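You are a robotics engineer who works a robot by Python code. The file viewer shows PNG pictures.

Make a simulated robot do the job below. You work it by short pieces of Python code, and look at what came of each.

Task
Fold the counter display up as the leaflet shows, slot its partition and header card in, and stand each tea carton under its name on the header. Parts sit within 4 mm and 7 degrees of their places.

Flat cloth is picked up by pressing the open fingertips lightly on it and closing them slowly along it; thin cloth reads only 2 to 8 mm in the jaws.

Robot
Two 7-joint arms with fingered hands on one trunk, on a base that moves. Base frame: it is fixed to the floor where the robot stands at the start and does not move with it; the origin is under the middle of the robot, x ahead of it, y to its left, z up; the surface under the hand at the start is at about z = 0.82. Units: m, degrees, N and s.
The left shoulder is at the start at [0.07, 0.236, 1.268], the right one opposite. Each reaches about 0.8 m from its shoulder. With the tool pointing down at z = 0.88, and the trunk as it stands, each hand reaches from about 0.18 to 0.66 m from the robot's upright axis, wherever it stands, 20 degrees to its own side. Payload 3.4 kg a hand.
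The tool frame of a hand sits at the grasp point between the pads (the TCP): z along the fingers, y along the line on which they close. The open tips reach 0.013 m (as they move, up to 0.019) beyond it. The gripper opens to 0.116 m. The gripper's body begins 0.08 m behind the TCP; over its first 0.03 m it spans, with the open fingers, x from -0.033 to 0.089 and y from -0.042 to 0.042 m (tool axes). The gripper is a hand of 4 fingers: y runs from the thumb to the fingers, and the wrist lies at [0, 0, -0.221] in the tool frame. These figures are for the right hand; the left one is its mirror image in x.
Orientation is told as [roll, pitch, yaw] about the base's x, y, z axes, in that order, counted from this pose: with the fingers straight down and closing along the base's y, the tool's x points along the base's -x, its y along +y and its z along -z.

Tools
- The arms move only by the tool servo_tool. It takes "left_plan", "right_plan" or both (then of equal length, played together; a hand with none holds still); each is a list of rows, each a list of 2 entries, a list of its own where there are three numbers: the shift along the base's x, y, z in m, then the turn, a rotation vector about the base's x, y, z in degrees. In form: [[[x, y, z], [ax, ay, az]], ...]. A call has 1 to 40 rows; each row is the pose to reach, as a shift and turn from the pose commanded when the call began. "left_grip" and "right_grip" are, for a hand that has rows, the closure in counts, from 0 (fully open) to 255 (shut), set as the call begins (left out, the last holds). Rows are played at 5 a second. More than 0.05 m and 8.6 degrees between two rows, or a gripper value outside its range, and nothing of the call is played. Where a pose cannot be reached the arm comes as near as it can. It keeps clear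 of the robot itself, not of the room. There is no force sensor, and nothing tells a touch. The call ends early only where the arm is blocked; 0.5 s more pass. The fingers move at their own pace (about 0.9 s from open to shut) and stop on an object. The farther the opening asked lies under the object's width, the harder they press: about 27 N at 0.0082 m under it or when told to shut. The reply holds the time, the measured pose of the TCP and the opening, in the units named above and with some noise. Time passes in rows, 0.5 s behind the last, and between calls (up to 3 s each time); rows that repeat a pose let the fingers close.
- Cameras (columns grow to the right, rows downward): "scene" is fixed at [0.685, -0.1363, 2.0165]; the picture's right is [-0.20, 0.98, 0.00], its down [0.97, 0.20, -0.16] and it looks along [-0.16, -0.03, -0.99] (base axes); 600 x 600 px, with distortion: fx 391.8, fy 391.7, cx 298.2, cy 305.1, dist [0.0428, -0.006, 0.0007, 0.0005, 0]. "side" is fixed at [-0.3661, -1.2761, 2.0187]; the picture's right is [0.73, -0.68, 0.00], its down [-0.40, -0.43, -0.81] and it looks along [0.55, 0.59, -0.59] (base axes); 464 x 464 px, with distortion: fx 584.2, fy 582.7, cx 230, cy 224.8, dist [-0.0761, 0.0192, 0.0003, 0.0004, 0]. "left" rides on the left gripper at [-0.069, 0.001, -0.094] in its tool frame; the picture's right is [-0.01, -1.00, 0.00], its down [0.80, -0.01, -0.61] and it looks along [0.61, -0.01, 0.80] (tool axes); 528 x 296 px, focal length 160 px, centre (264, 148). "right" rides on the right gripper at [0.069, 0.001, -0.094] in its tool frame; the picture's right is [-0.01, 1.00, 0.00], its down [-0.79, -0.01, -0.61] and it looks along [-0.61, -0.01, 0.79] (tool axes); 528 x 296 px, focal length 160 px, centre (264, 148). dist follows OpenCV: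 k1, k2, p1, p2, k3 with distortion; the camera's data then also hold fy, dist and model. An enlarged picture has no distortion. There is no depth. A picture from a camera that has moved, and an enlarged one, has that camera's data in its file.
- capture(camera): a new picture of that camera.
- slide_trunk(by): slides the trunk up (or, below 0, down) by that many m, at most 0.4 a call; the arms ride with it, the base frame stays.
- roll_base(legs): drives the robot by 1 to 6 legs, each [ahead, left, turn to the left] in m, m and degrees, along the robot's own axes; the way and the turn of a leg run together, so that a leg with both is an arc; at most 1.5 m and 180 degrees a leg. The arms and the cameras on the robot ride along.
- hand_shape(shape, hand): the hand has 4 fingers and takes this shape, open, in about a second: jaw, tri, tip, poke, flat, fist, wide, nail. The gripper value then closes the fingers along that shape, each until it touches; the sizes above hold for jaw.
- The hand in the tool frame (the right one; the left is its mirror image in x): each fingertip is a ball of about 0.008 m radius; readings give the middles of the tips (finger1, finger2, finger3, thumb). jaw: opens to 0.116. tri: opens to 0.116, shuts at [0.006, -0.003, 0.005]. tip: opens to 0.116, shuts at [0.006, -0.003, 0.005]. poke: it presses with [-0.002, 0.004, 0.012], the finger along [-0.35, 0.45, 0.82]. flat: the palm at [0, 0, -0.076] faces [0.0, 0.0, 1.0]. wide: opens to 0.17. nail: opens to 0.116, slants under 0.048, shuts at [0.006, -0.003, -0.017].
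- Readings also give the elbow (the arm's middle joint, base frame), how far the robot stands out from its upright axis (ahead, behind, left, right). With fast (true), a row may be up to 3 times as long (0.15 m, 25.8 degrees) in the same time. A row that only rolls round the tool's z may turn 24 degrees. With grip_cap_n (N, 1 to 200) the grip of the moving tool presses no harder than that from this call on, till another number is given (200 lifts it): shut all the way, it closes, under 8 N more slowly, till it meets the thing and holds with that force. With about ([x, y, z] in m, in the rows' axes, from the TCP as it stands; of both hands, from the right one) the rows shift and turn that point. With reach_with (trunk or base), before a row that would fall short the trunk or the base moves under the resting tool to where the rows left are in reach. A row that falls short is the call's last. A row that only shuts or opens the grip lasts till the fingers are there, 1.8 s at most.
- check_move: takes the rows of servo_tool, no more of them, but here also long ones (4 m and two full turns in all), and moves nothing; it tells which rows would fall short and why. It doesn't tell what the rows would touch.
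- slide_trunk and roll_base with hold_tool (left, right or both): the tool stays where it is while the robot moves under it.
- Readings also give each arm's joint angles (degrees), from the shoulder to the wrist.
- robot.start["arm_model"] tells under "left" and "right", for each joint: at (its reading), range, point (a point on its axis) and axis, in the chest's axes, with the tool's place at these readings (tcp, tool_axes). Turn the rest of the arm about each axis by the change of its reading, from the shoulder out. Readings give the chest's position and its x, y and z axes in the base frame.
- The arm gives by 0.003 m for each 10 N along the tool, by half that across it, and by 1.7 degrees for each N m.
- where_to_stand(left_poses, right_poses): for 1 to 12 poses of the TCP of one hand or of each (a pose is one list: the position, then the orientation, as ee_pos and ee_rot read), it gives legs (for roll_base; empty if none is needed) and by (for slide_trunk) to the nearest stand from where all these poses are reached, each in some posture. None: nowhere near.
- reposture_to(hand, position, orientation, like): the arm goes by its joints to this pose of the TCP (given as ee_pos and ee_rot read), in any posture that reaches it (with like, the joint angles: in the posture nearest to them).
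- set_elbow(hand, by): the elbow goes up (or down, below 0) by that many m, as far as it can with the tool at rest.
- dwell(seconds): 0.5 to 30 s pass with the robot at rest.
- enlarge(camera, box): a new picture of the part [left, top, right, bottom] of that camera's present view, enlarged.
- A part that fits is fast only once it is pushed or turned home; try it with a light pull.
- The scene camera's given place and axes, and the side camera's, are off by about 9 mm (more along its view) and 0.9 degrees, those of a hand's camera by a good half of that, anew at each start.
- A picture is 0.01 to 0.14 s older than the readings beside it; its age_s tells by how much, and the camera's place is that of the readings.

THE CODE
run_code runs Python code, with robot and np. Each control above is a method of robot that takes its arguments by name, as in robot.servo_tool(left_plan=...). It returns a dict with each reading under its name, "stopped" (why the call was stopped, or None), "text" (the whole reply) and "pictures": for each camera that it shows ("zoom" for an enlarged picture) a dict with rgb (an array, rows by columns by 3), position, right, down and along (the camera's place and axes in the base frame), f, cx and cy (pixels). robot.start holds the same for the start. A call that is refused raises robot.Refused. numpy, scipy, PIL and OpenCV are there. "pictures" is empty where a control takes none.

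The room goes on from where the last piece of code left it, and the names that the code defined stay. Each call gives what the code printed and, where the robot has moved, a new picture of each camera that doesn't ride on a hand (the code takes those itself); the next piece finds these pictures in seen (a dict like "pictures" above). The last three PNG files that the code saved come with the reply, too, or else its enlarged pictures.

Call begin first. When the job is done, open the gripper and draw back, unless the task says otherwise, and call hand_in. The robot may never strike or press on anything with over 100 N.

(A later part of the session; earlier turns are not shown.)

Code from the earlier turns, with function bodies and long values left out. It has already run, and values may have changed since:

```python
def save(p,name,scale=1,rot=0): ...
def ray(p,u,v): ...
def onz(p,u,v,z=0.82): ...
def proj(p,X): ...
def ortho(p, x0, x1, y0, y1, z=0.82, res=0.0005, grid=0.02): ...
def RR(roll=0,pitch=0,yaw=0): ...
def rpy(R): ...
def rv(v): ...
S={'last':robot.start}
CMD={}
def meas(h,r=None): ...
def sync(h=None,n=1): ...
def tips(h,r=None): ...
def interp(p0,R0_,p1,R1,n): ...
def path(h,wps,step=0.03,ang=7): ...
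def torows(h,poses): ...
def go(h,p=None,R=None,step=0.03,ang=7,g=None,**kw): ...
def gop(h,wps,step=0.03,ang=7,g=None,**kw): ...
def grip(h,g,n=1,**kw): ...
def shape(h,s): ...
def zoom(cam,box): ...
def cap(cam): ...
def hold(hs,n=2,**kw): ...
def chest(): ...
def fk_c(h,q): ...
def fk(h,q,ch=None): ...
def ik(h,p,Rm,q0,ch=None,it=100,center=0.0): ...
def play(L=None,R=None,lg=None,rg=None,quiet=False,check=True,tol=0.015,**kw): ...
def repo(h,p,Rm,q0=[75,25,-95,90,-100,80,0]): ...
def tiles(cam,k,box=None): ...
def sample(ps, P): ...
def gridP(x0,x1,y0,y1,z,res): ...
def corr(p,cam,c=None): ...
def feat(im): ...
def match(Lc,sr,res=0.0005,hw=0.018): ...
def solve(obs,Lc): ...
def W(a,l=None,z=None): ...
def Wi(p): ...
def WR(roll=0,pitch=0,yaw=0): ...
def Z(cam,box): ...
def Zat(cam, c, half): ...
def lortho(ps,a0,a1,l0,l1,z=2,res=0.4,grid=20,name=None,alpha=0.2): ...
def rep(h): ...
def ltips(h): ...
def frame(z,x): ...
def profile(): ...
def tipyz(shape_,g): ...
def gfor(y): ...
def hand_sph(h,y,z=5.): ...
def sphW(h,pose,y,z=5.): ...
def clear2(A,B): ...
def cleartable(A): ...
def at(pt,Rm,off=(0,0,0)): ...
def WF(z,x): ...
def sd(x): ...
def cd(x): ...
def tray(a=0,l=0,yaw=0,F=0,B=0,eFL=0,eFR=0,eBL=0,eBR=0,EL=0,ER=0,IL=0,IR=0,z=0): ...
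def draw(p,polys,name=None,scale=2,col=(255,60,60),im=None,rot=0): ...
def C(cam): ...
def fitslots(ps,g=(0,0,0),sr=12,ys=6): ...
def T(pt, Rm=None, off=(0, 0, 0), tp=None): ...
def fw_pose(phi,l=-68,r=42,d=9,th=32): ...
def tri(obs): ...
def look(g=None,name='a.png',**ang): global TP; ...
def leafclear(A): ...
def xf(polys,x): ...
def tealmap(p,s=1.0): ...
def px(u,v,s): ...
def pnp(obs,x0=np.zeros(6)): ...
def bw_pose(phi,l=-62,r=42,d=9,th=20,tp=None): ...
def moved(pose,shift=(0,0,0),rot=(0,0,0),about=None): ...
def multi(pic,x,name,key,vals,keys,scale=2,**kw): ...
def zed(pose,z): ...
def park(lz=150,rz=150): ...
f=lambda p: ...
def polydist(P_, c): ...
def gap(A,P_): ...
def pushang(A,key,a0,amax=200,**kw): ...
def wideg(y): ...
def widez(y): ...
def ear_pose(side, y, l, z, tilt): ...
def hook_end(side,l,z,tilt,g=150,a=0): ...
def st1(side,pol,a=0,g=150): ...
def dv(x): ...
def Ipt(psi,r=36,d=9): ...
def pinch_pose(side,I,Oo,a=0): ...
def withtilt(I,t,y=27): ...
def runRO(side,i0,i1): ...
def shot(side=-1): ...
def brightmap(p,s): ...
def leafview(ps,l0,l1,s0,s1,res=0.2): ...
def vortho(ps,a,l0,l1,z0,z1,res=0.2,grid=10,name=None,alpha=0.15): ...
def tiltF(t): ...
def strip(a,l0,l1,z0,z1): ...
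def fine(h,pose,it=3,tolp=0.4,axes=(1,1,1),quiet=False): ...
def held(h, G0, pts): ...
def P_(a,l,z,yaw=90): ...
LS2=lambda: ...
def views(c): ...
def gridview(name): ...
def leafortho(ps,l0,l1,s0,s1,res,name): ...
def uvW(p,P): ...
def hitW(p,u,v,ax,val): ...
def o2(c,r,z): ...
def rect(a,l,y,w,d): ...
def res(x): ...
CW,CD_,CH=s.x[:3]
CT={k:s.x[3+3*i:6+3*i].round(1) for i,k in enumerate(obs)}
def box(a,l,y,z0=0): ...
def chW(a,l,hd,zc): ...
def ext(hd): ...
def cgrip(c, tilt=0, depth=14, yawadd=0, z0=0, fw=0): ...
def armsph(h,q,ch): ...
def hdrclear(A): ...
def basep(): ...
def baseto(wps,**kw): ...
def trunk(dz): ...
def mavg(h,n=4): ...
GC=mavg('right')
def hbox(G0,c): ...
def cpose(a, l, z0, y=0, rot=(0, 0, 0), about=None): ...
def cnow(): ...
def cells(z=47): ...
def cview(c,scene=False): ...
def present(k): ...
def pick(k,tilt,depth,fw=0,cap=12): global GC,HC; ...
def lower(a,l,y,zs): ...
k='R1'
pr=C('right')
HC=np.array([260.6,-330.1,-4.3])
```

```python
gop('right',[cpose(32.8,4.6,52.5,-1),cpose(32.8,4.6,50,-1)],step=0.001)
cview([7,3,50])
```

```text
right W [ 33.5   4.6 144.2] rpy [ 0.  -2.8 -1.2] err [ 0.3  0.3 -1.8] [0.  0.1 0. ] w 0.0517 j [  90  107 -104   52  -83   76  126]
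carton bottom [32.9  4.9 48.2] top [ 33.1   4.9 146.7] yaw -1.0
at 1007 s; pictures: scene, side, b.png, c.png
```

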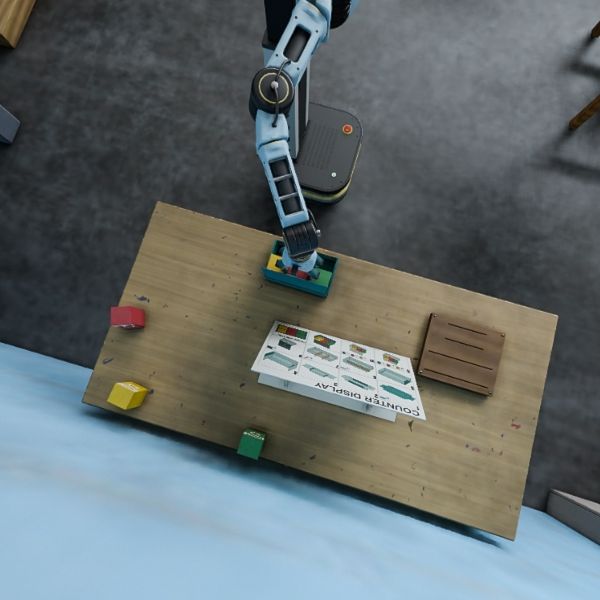

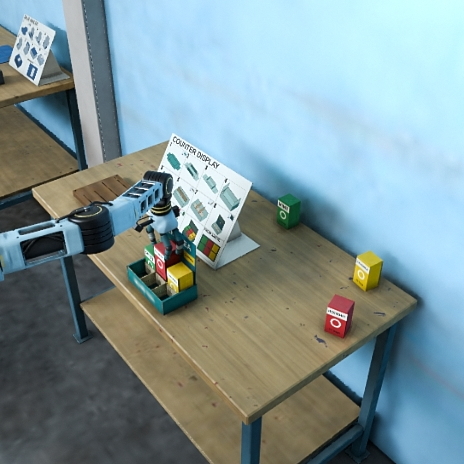

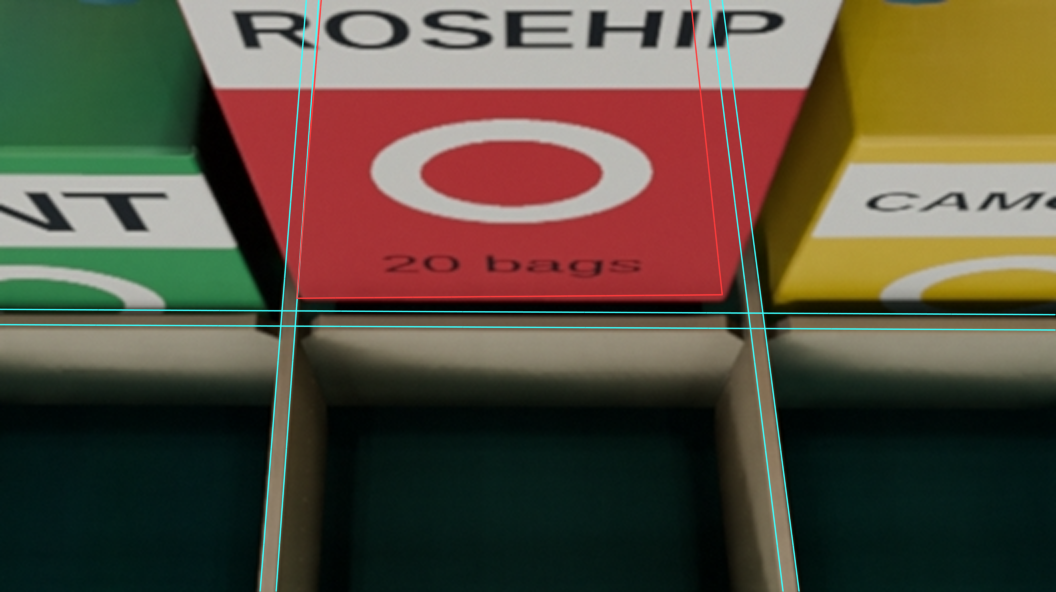

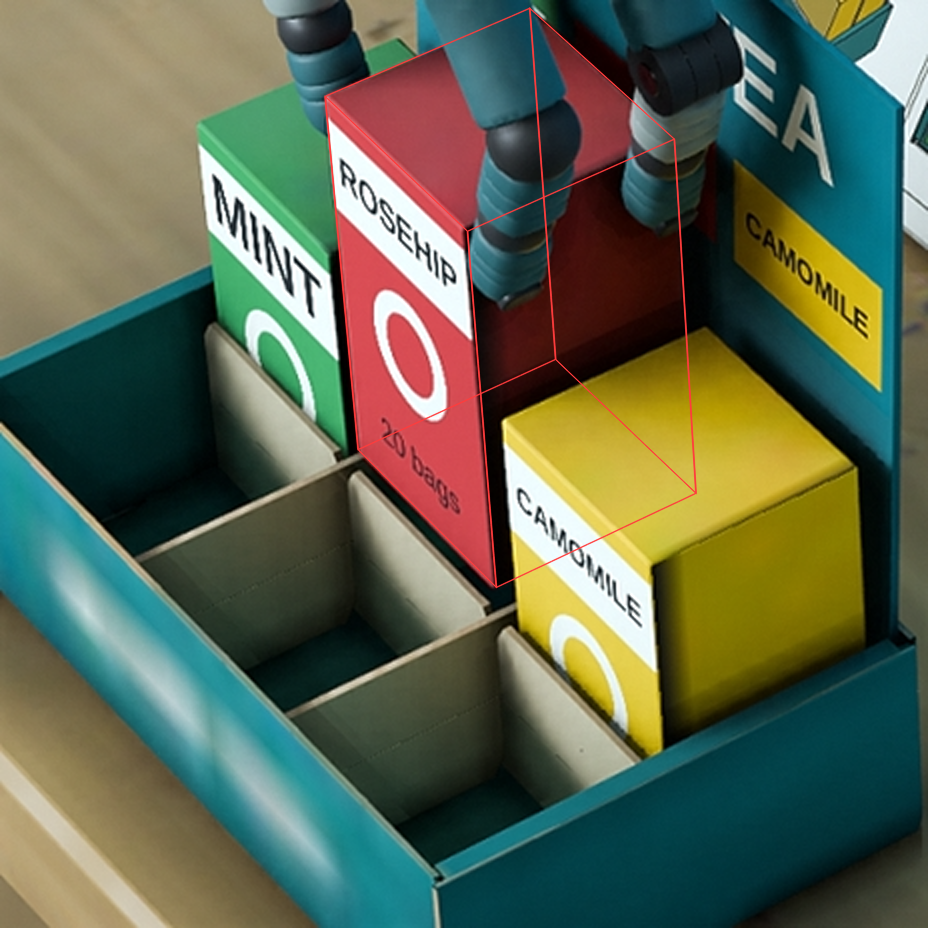

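```python
def cb(): return hbox(GC,HC)[0].mean(0)
def centre(a,l,y,z,c,tol=0.7,it=5):
    # c: command offset (a,l); returns the updated offset
    c=np.array(c,float)
    for k in range(it):
        gop('right',[cpose(a+c[0],l+c[1],z,y)],step=0.002,quiet=True); e=np.array([a,l])-cb()[:2]; print('  centre',cb().round(1),c.round(1))
        if np.abs(e).max()<tol: break
        c+=0.5*e*(np.abs(e)>tol*0.7)
    return c
c=centre(33.3,3.3,-1,50,(0,0.1))
lower(33.3+c[0],3.3+c[1],-1,[47,44,41,36])
cview([7,3,50])
```

```text
centre [31.3  3.1 48.4] [0.  0.1]
  centre [33.2  2.3 49.2] [1.  0.1]
  centre [33.4  2.8 48.9] [1.  0.6]
right W [ 33.7   2.8 142.4] rpy [ 0.  -2.8 -1.2] err [-1.  -0.8 -0.6] [0.  0.1 0. ] w 0.0516 j [  89  107 -104   52  -82   76  125]
right W [ 33.3   4.3 138. ] rpy [ 0.  -2.8 -1.2] err [-1.4  0.7 -2. ] [0.  0.1 0. ] w 0.0516 j [  89  107 -105   52  -82   75  125]
right W [ 33.8   3.1 135.5] rpy [ 0.  -2.8 -1.2] err [-0.9 -0.5 -1.5] [0.  0.1 0. ] w 0.0516 j [  90  106 -106   51  -81   75  125]
right W [ 34.3   3.2 131. ] rpy [ 0.  -2.8 -1.2] err [-0.4 -0.5 -1. ] [0.  0.1 0. ] w 0.0517 j [  90  106 -108   50  -80   74  125]
carton bottom [33.7  3.4 35. ] top [ 33.9   3.4 133.5] yaw -1.0
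at 1014 s; pictures: scene, side, b.png, c.png
```

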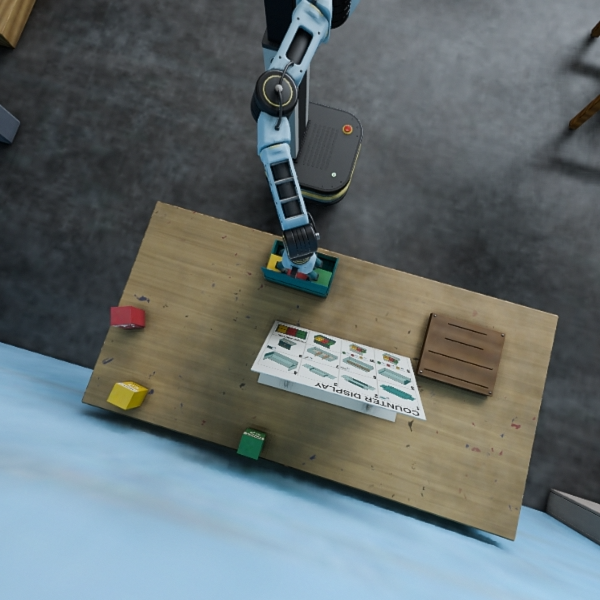

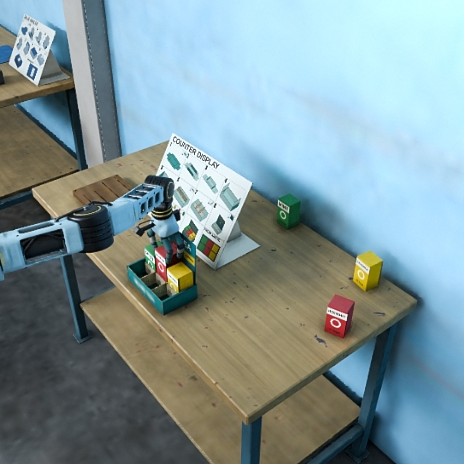

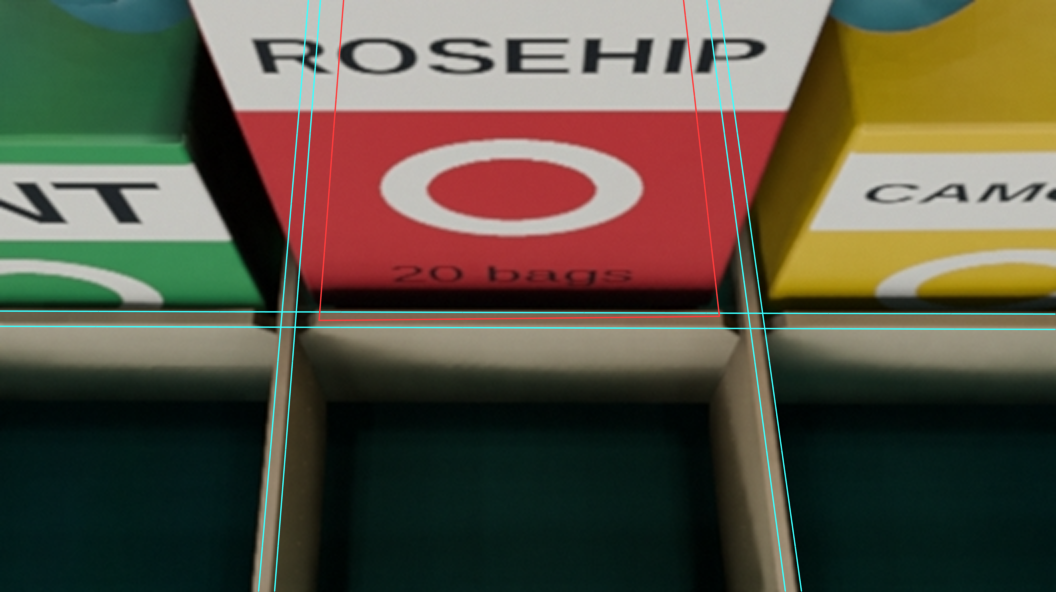

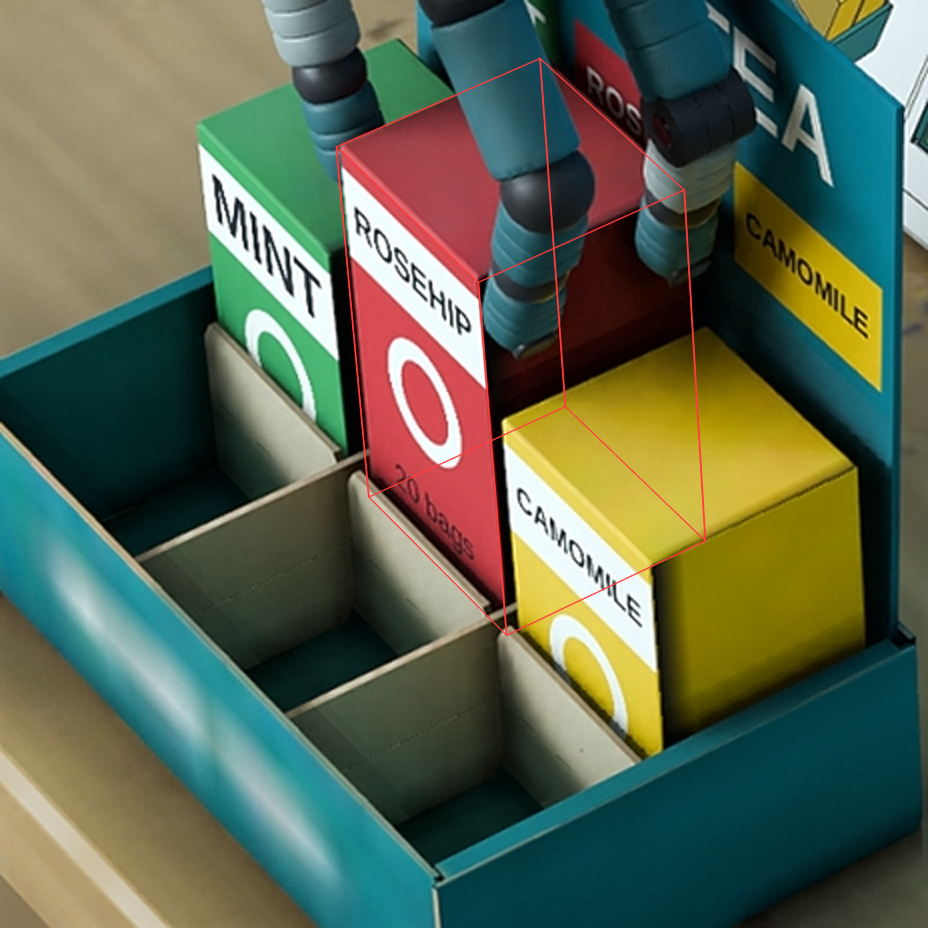

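```python
lower(33.3,3.7,-1,[26,21.5])
cnow()
p=Zat('side',[30,0,90],70); save(p,'b.png',2)
grip('right',gfor(40),n=5)
p=Zat('side',[30,0,90],70); save(p,'c.png',2)
gop('right',[moved(CMD['right'],(-5,0,25))],step=0.01)
gop('right',[moved(CMD['right'],(-30,0,45))],step=0.02)
```

```text
right W [ 32.8   3.9 121. ] rpy [ 0.  -2.8 -1.2] err [-0.9  0.5 -1. ] [0.  0.1 0. ] w 0.0517 j [  90  106 -110   51  -78   72  125]
right W [ 33.    3.6 115.8] rpy [ 0.  -2.8 -1.2] err [-0.7  0.2 -1.7] [0.  0.1 0. ] w 0.0517 j [  90  106 -111   50  -78   72  125]
carton bottom [32.4  3.9 19.8] top [ 32.6   3.9 118.3] yaw -1.0
right W [ 33.1   3.3 115.8] rpy [ 0.  -2.8 -1.2] err [-0.6 -0.1 -1.7] [0.  0.1 0. ] w 0.0637 j [  90  106 -111   50  -78   72  125]
right W [ 26.7   2.3 141.1] rpy [ 0.  -2.9 -0.9] err [-2.  -1.1 -1.4] [-0.   0.   0.3] w 0.0637 j [  88  109 -103   55  -83   76  127]
right W [ -2.3   3.2 186.9] rpy [ 0.  -2.9 -1.1] err [-1.  -0.2 -0.6] [-0.   0.   0.1] w 0.0637 j [ 85 117 -90  70 -88  84 135]
at 1020 s; pictures: scene, side, b.png, c.png
```

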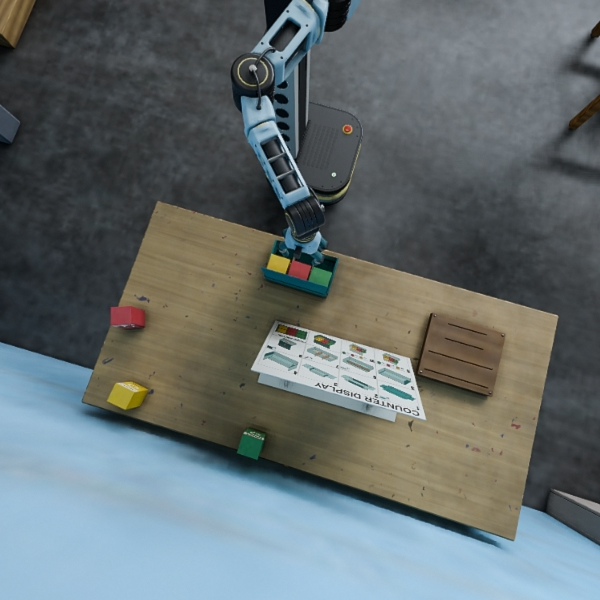

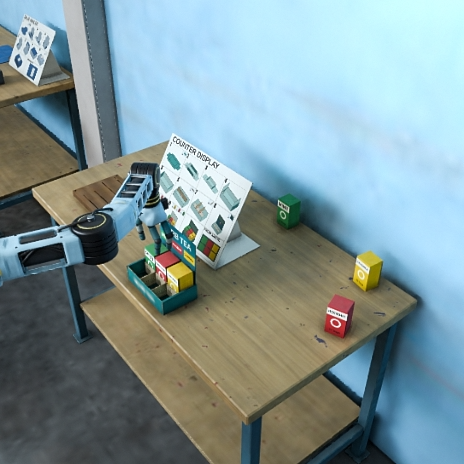

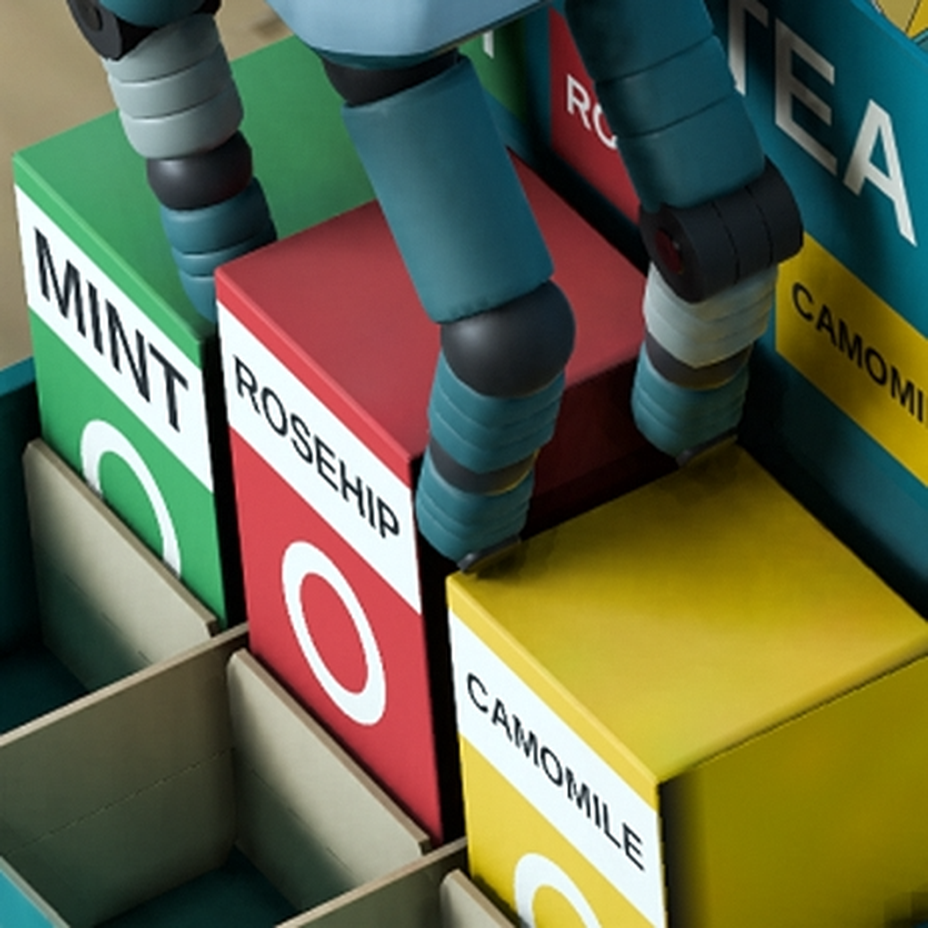

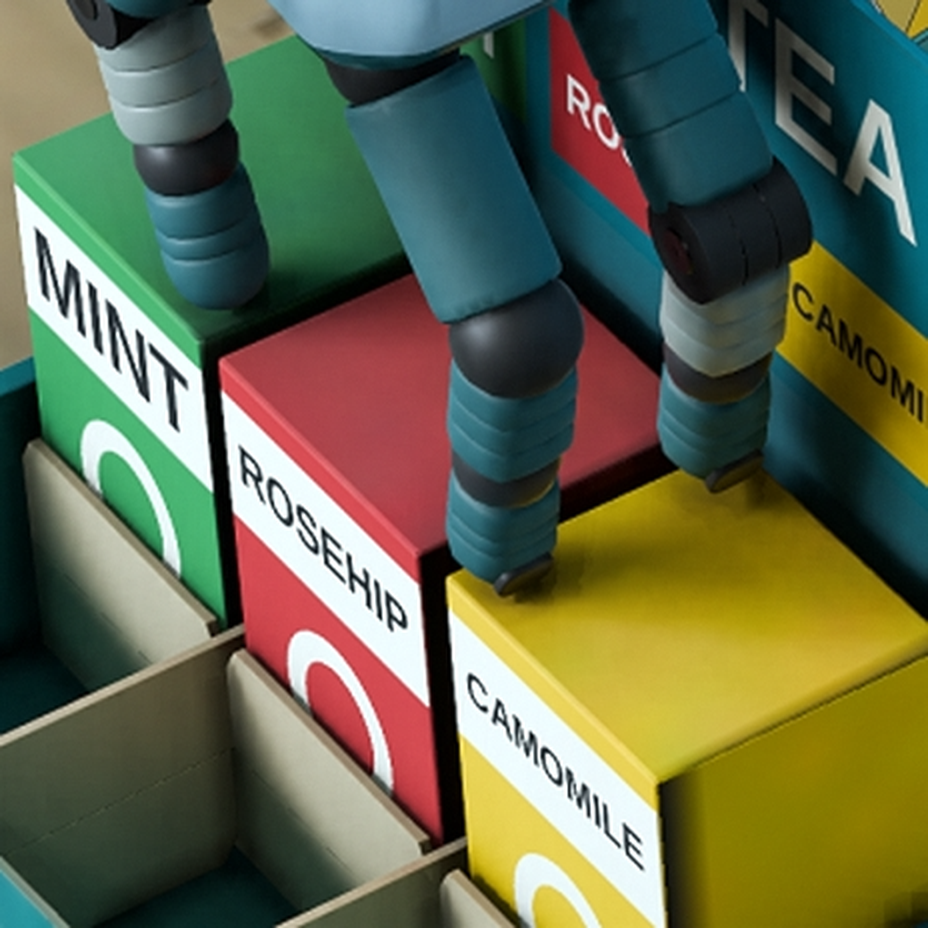

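```python
baseto([(-750,-370,90.2),(-335,-370,90.2)])
gridview('a.png')
b=basep(); gop('right',[cgrip([b[0]+815,b[1]+165,-0.8],15,depth=19,z0=105)],step=0.02,g=gfor(46))
baseto([(-335,-175,90.2),(-294,-175,90.2)])
k='G2'
gop('right',[cgrip(CT[k],15,depth=19,z0=100),cgrip(CT[k],15,depth=19,z0=45)],step=0.015)
q=np.array(S['last']['right_joint angles']); print('arm-leaf',leafclear(armsph('right',q,chest())))
g=cgrip(CT[k],15,depth=19); q2,e,m=ik('right',g[0],g[1],q); print(q2.round(0),e,leafclear(armsph('right',q2,chest())),leafclear(sphW('right',g,46)))
pr=C('right'); draw(pr,box(*CT['G2']),'b.png',2,rot=2)
```

```text
base [-334.  -371.8   90. ] None []
right W [ 408.4 -207.7  186.3] rpy [-0.1 -2.8 -1. ] err [0. 0. 0.] [0. 0. 0.] w 0.0637 j [ 85 117 -90  70 -88  84 134]
right W [ 479.9 -206.2  189.2] rpy [  0.2 -14.8  -0.5] err [ 0.2  0.6 -0.2] [0.2 0.2 0.4] w 0.0748 j [ 82 111 -91  59 -93  73 130]
base [-297.5 -174.1   90.4] None []
right W [517.1  -5.5 189.9] rpy [  0.2 -14.9  -0.4] err [0. 0. 0.] [0. 0. 0.] w 0.0748 j [ 82 111 -91  59 -93  73 130]
right W [531.   13.4 128.5] rpy [  0.1 -14.8  -1. ] err [ 0.7 -1.9 -0.9] [ 0.1  0.2 -0.2] w 0.0748 j [  81  101 -104   47  -82   62  128]
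arm-leaf 61.099698569732325
[  80.   94. -120.   39.  -66.   54.  124.] 6.584096302323354e-05 29.989987095936485 97.77578790210649
at 1032 s; pictures: scene, side, a.png, b.png
```

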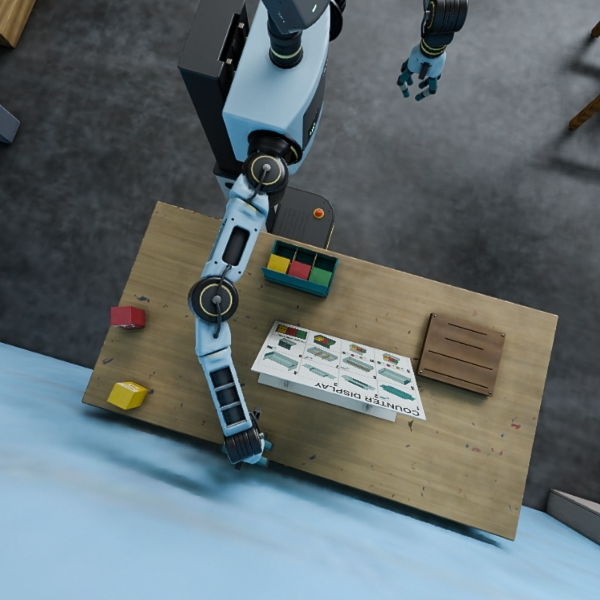

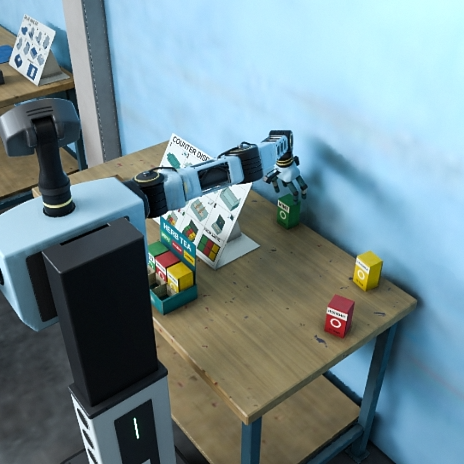

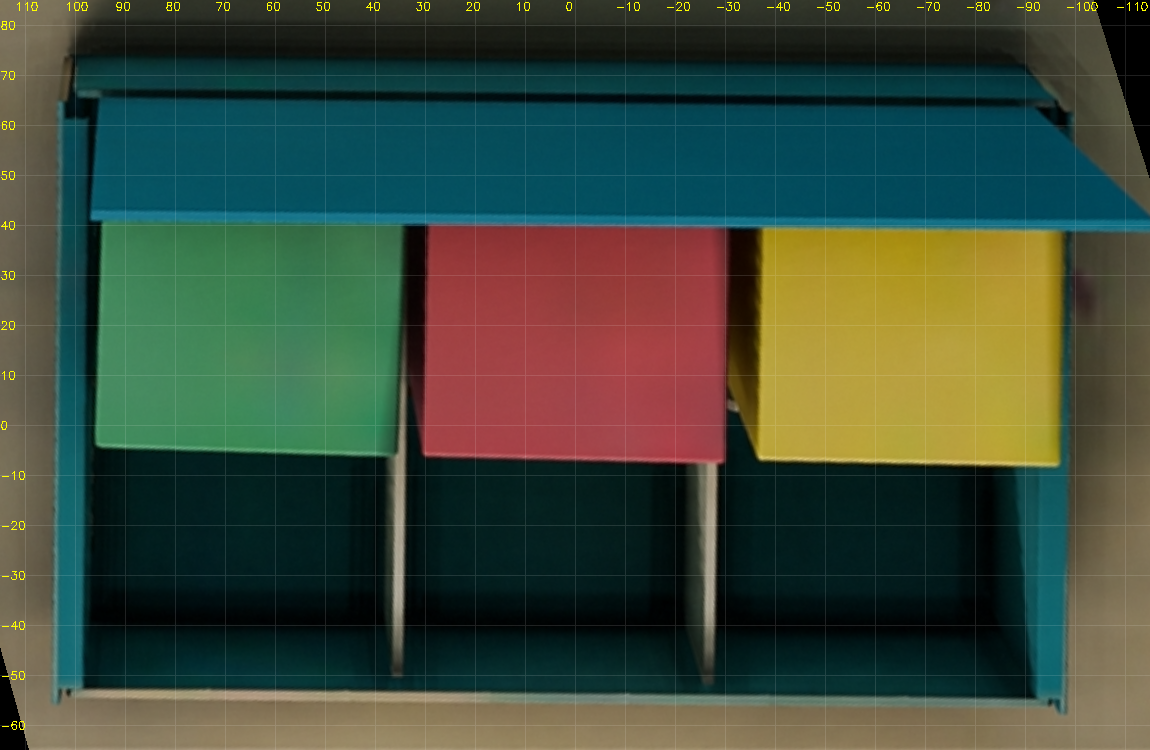

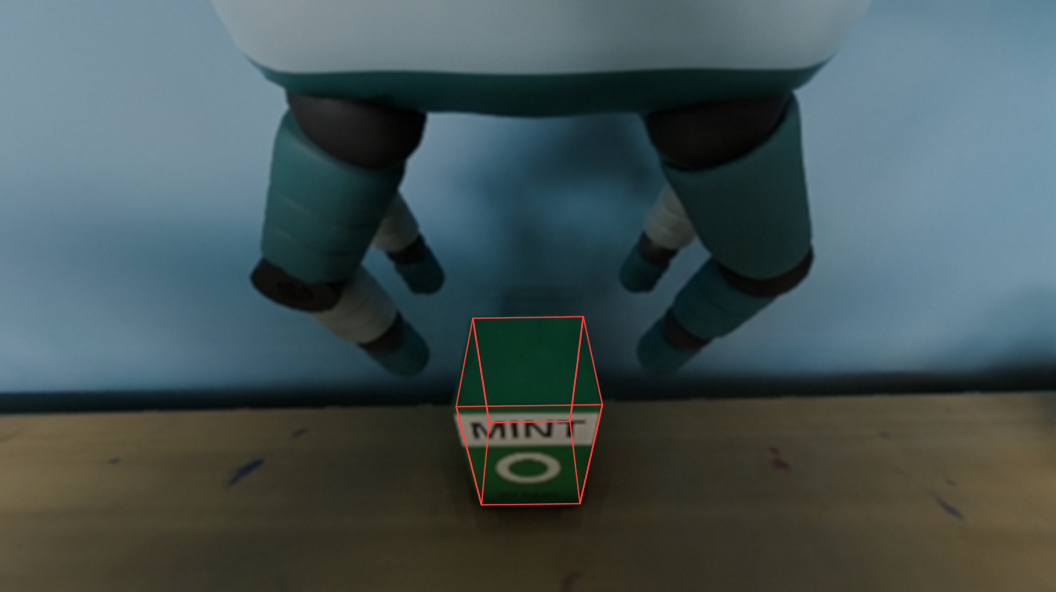

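```python
CT['G2']=np.array([531.6,16.8,-0.8])
pick('G2',15,18)
q=np.array(S['last']['right_joint angles']); print('arm-leaf',leafclear(armsph('right',q,chest())))
```

```text
right W [530.   15.   84.9] rpy [  0.1 -14.8  -1. ] err [-0.3 -1.8 -0.5] [ 0.1  0.2 -0.2] w 0.0748 j [  78   96 -117   41  -67   54  125]
fine right [530.4  16.9  85.1] res [ 0.1  0.1 -0.3] [-0.29 -0.3  -0.08]
right W [530.7  17.1  84.7] rpy [ -0.3 -15.3  -0.8] err [ 0.1 -1.2 -1. ] [-0.2 -0.2 -0.2] w 0.0518 j [  78   96 -116   42  -69   54  126]
right W [529.7  16.5 100.7] rpy [ -0.3 -15.3  -0.8] err [-0.9 -1.8 -0. ] [-0.2 -0.2 -0.2] w 0.0518 j [  79   98 -111   44  -74   57  127]
right W [531.5  16.3 145. ] rpy [ -0.3 -15.3  -0.8] err [ 1.  -1.9 -0.7] [-0.2 -0.2 -0.2] w 0.0518 j [ 79 102 -98  48 -86  66 129]
carton bottom [532.6  16.1  60.3] top [532.6  16.1 158.8] yaw -0.8
[[0.0181, 0.0335, 0.0041], [-0.0191, 0.0343, 0.0038], [-0.0192, -0.0343, 0.0037], [0.0179, -0.0333, 0.0037]]
arm-leaf 70.39619524890696
at 1041 s; pictures: scene, side, b.png, c.png
```

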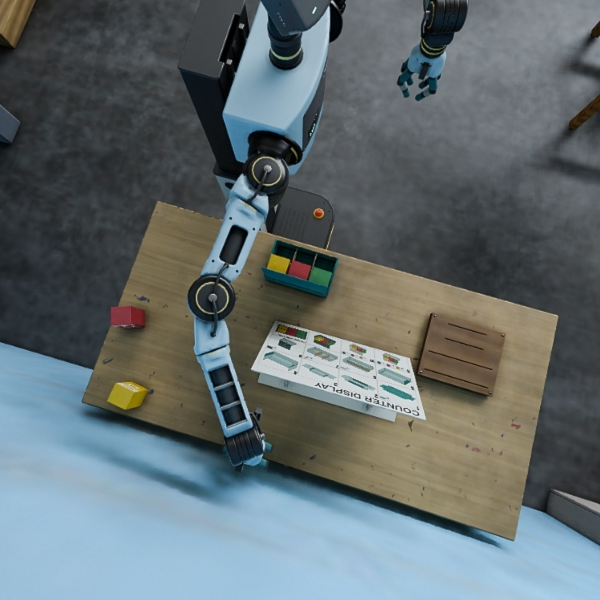

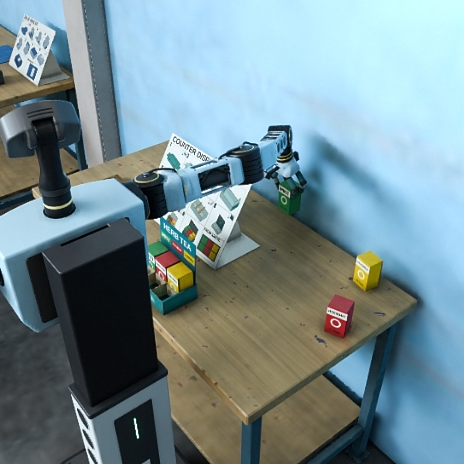

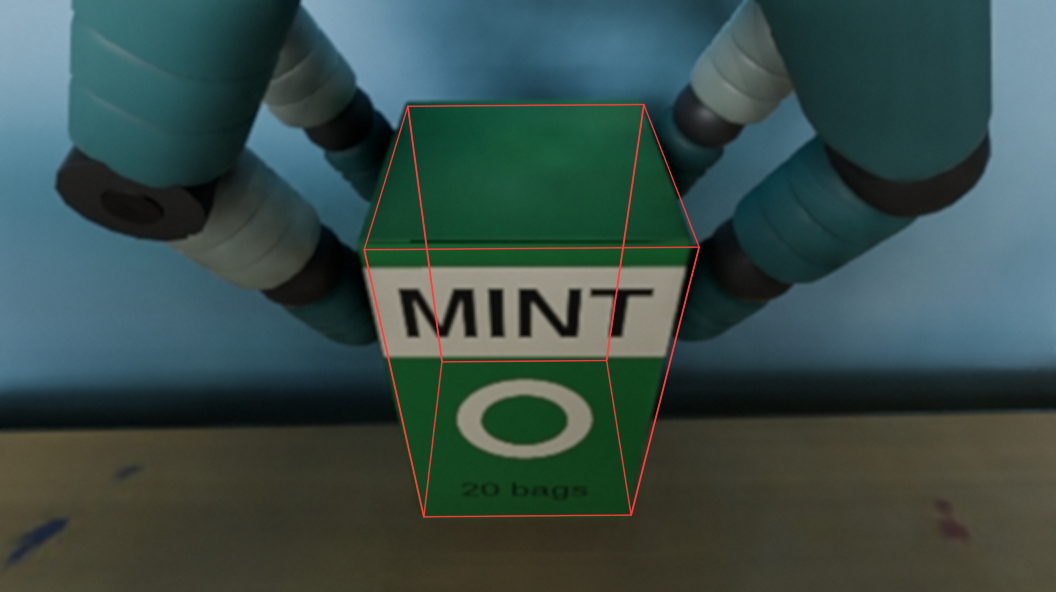

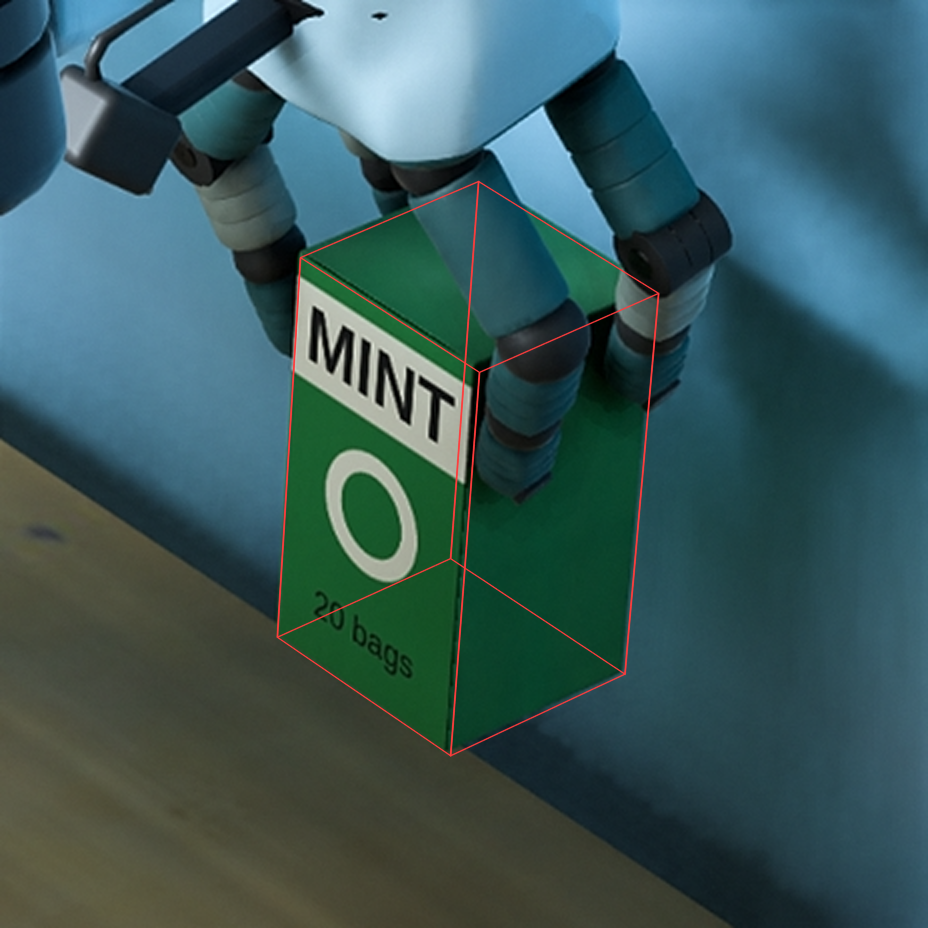

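```python
HC=np.array([531.9,17.4,-0.8])
gop('right',[cpose(531,10,125,-1)],step=0.015)
baseto([(-335,-175,90.4),(-335,-375,90.4)])
b=basep(); gop('right',[cpose(b[0]+785,b[1]+165,125,-1)],step=0.015)
baseto([(-812,-375,90.4),(-812,-105,90.4)])
gop('right',[cpose(-26,66.5,110,-1),cpose(-24,66.8,66,-1)],step=0.01)
gop('right',[cpose(-23.5,66.8,57,-1)],step=0.003)
cview([-45,66,52],scene=True)
```

```text
right W [530.4   7.8 208.3] rpy [ -0.3 -15.3  -0.8] err [ 0.7 -1.9 -1.4] [ 0.  -0.   0.2] w 0.0518 j [ 77 106 -83  52 -94  76 128]
base [-334.3 -372.9   90.5] None []
right W [ 492.9 -187.7  208. ] rpy [ -0.3 -15.2  -0.7] err [0. 0. 0.] [0. 0. 0.] w 0.0518 j [ 77 106 -83  52 -94  76 128]
right W [ 448.1 -209.2  210.3] rpy [ -0.3 -15.5  -0.7] err [-1.3 -0.9  0.6] [-0.  -0.2  0.3] w 0.0518 j [ 76 119 -85  74 -93  75 138]
base [-810.5 -106.2   89.9] None []
right W [-26.4  47.6 210.9] rpy [ -0.3 -15.3  -1.9] err [0. 0. 0.] [0. 0. 0.] w 0.0518 j [ 76 119 -85  74 -93  75 138]
right W [-25.9  65.1 148.9] rpy [ -0.6 -15.1  -1. ] err [-0.5 -1.4 -1.8] [-0.3  0.2 -0.1] w 0.0518 j [ 76 114 -94  71 -91  66 140]
right W [-25.2  67.2 141.6] rpy [ -0.6 -15.2  -1. ] err [-0.3  0.7 -0.1] [-0.3  0.1 -0.1] w 0.0518 j [ 76 113 -96  70 -90  64 140]
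carton bottom [-24.   67.1  56.9] top [-23.8  67.6 155.4] yaw -1.08
at 1056 s; pictures: scene, side, b.png, c.png, a.png
```

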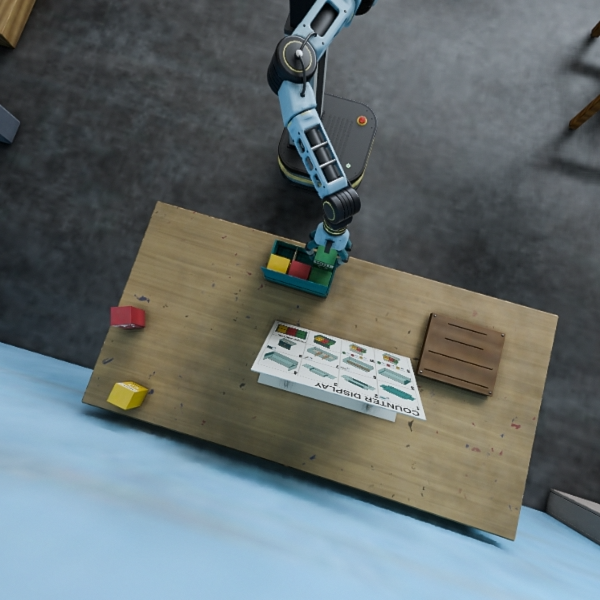

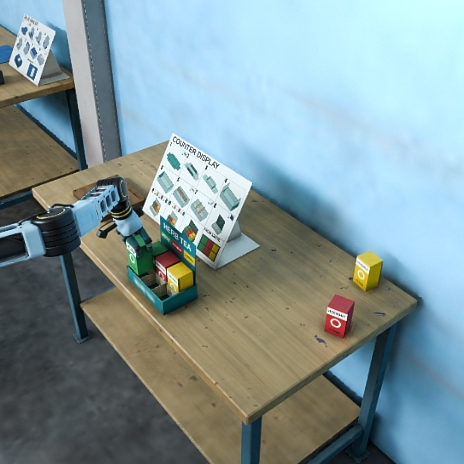

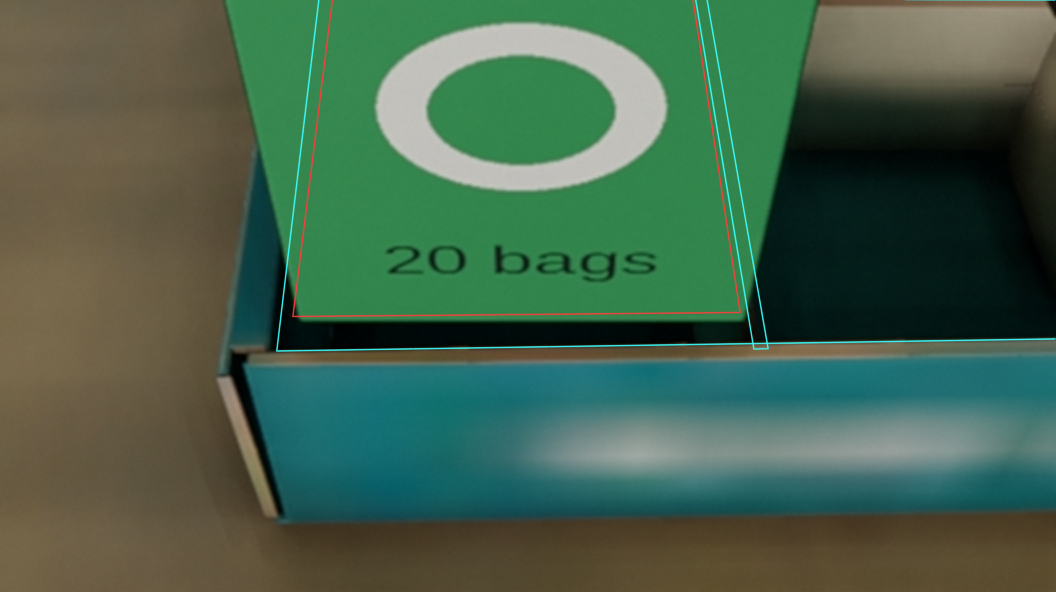

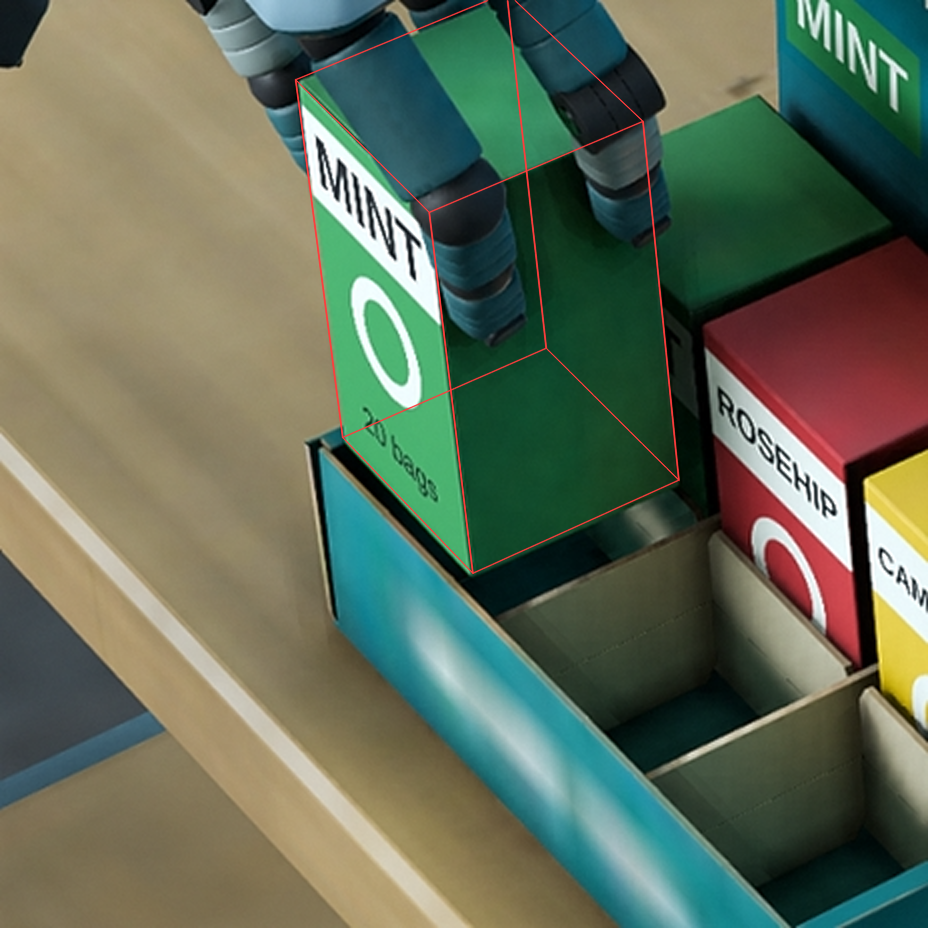

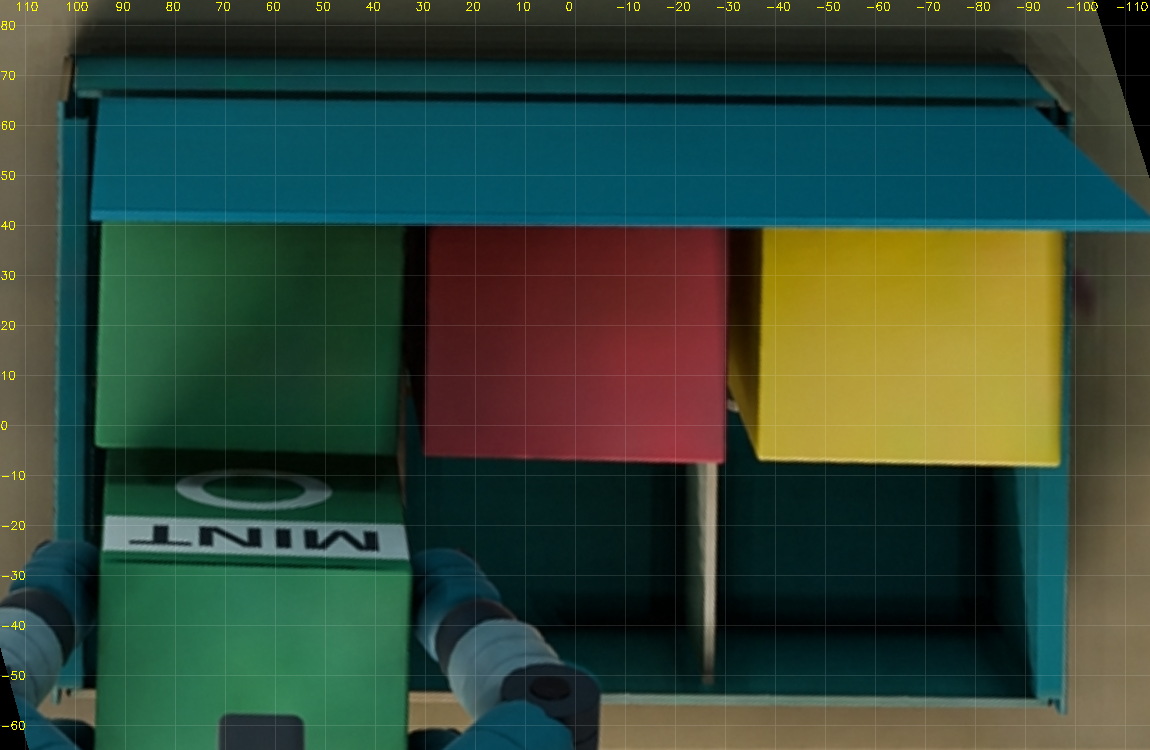

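```python
gop('right',[cpose(-22.2,67.8,57,-0.9)],step=0.002)
lower(-22.2,67.8,-0.9,[50,44,38,22])
lower(-22.8,67.6,-0.9,[8,4,2.4,1.4])
cview([-45,66,52])
```

```text
right W [-25.5  66.2 141.8] rpy [ -0.6 -15.1  -1. ] err [-2.  -1.2  0.1] [-0.3  0.2 -0.2] w 0.0518 j [ 76 113 -96  70 -90  64 140]
right W [-24.5  67.4 134.6] rpy [ -0.5 -15.2  -1. ] err [-1.  -0.  -0.1] [-0.2  0.1 -0.2] w 0.0518 j [ 76 113 -97  69 -90  63 140]
right W [-26.9  66.6 129.1] rpy [ -0.6 -15.1  -1. ] err [-3.4 -0.9  0.4] [-0.3  0.2 -0.2] w 0.0518 j [ 76 112 -98  69 -89  62 140]
right W [-25.5  67.2 123.3] rpy [ -0.5 -15.2  -1. ] err [-1.9 -0.2  0.6] [-0.2  0.1 -0.2] w 0.052 j [ 76 112 -99  69 -89  61 140]
right W [-24.6  68.3 107.8] rpy [ -0.6 -15.2  -1. ] err [-1.1  0.9  1.1] [-0.3  0.1 -0.2] w 0.052 j [  79  111 -104   68  -89   59  140]
right W [-26.   66.6  93.1] rpy [ -0.6 -15.1  -1. ] err [-1.9 -0.7  0.4] [-0.3  0.2 -0.2] w 0.052 j [  79  109 -107   66  -87   56  140]
right W [-24.4  66.8  87.4] rpy [ -0.6 -15.2  -1. ] err [-0.3 -0.4 -1.3] [-0.3  0.1 -0.2] w 0.052 j [  79  109 -108   66  -87   56  140]
right W [-24.8  68.5  86.9] rpy [ -0.6 -15.2  -1.1] err [-0.7  1.2 -0.2] [-0.3  0.1 -0.3] w 0.052 j [  78  109 -108   66  -87   55  140]
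right W [-24.9  68.5  86.6] rpy [ -0.4 -15.2  -1. ] err [-0.8  1.2  0.5] [-0.1  0.1 -0.1] w 0.052 j [  78  109 -108   66  -87   55  140]
carton bottom [-23.7  68.7   1.9] top [-23.5  68.9 100.4] yaw -1.03
at 1064 s; pictures: scene, side, b.png, c.png
```

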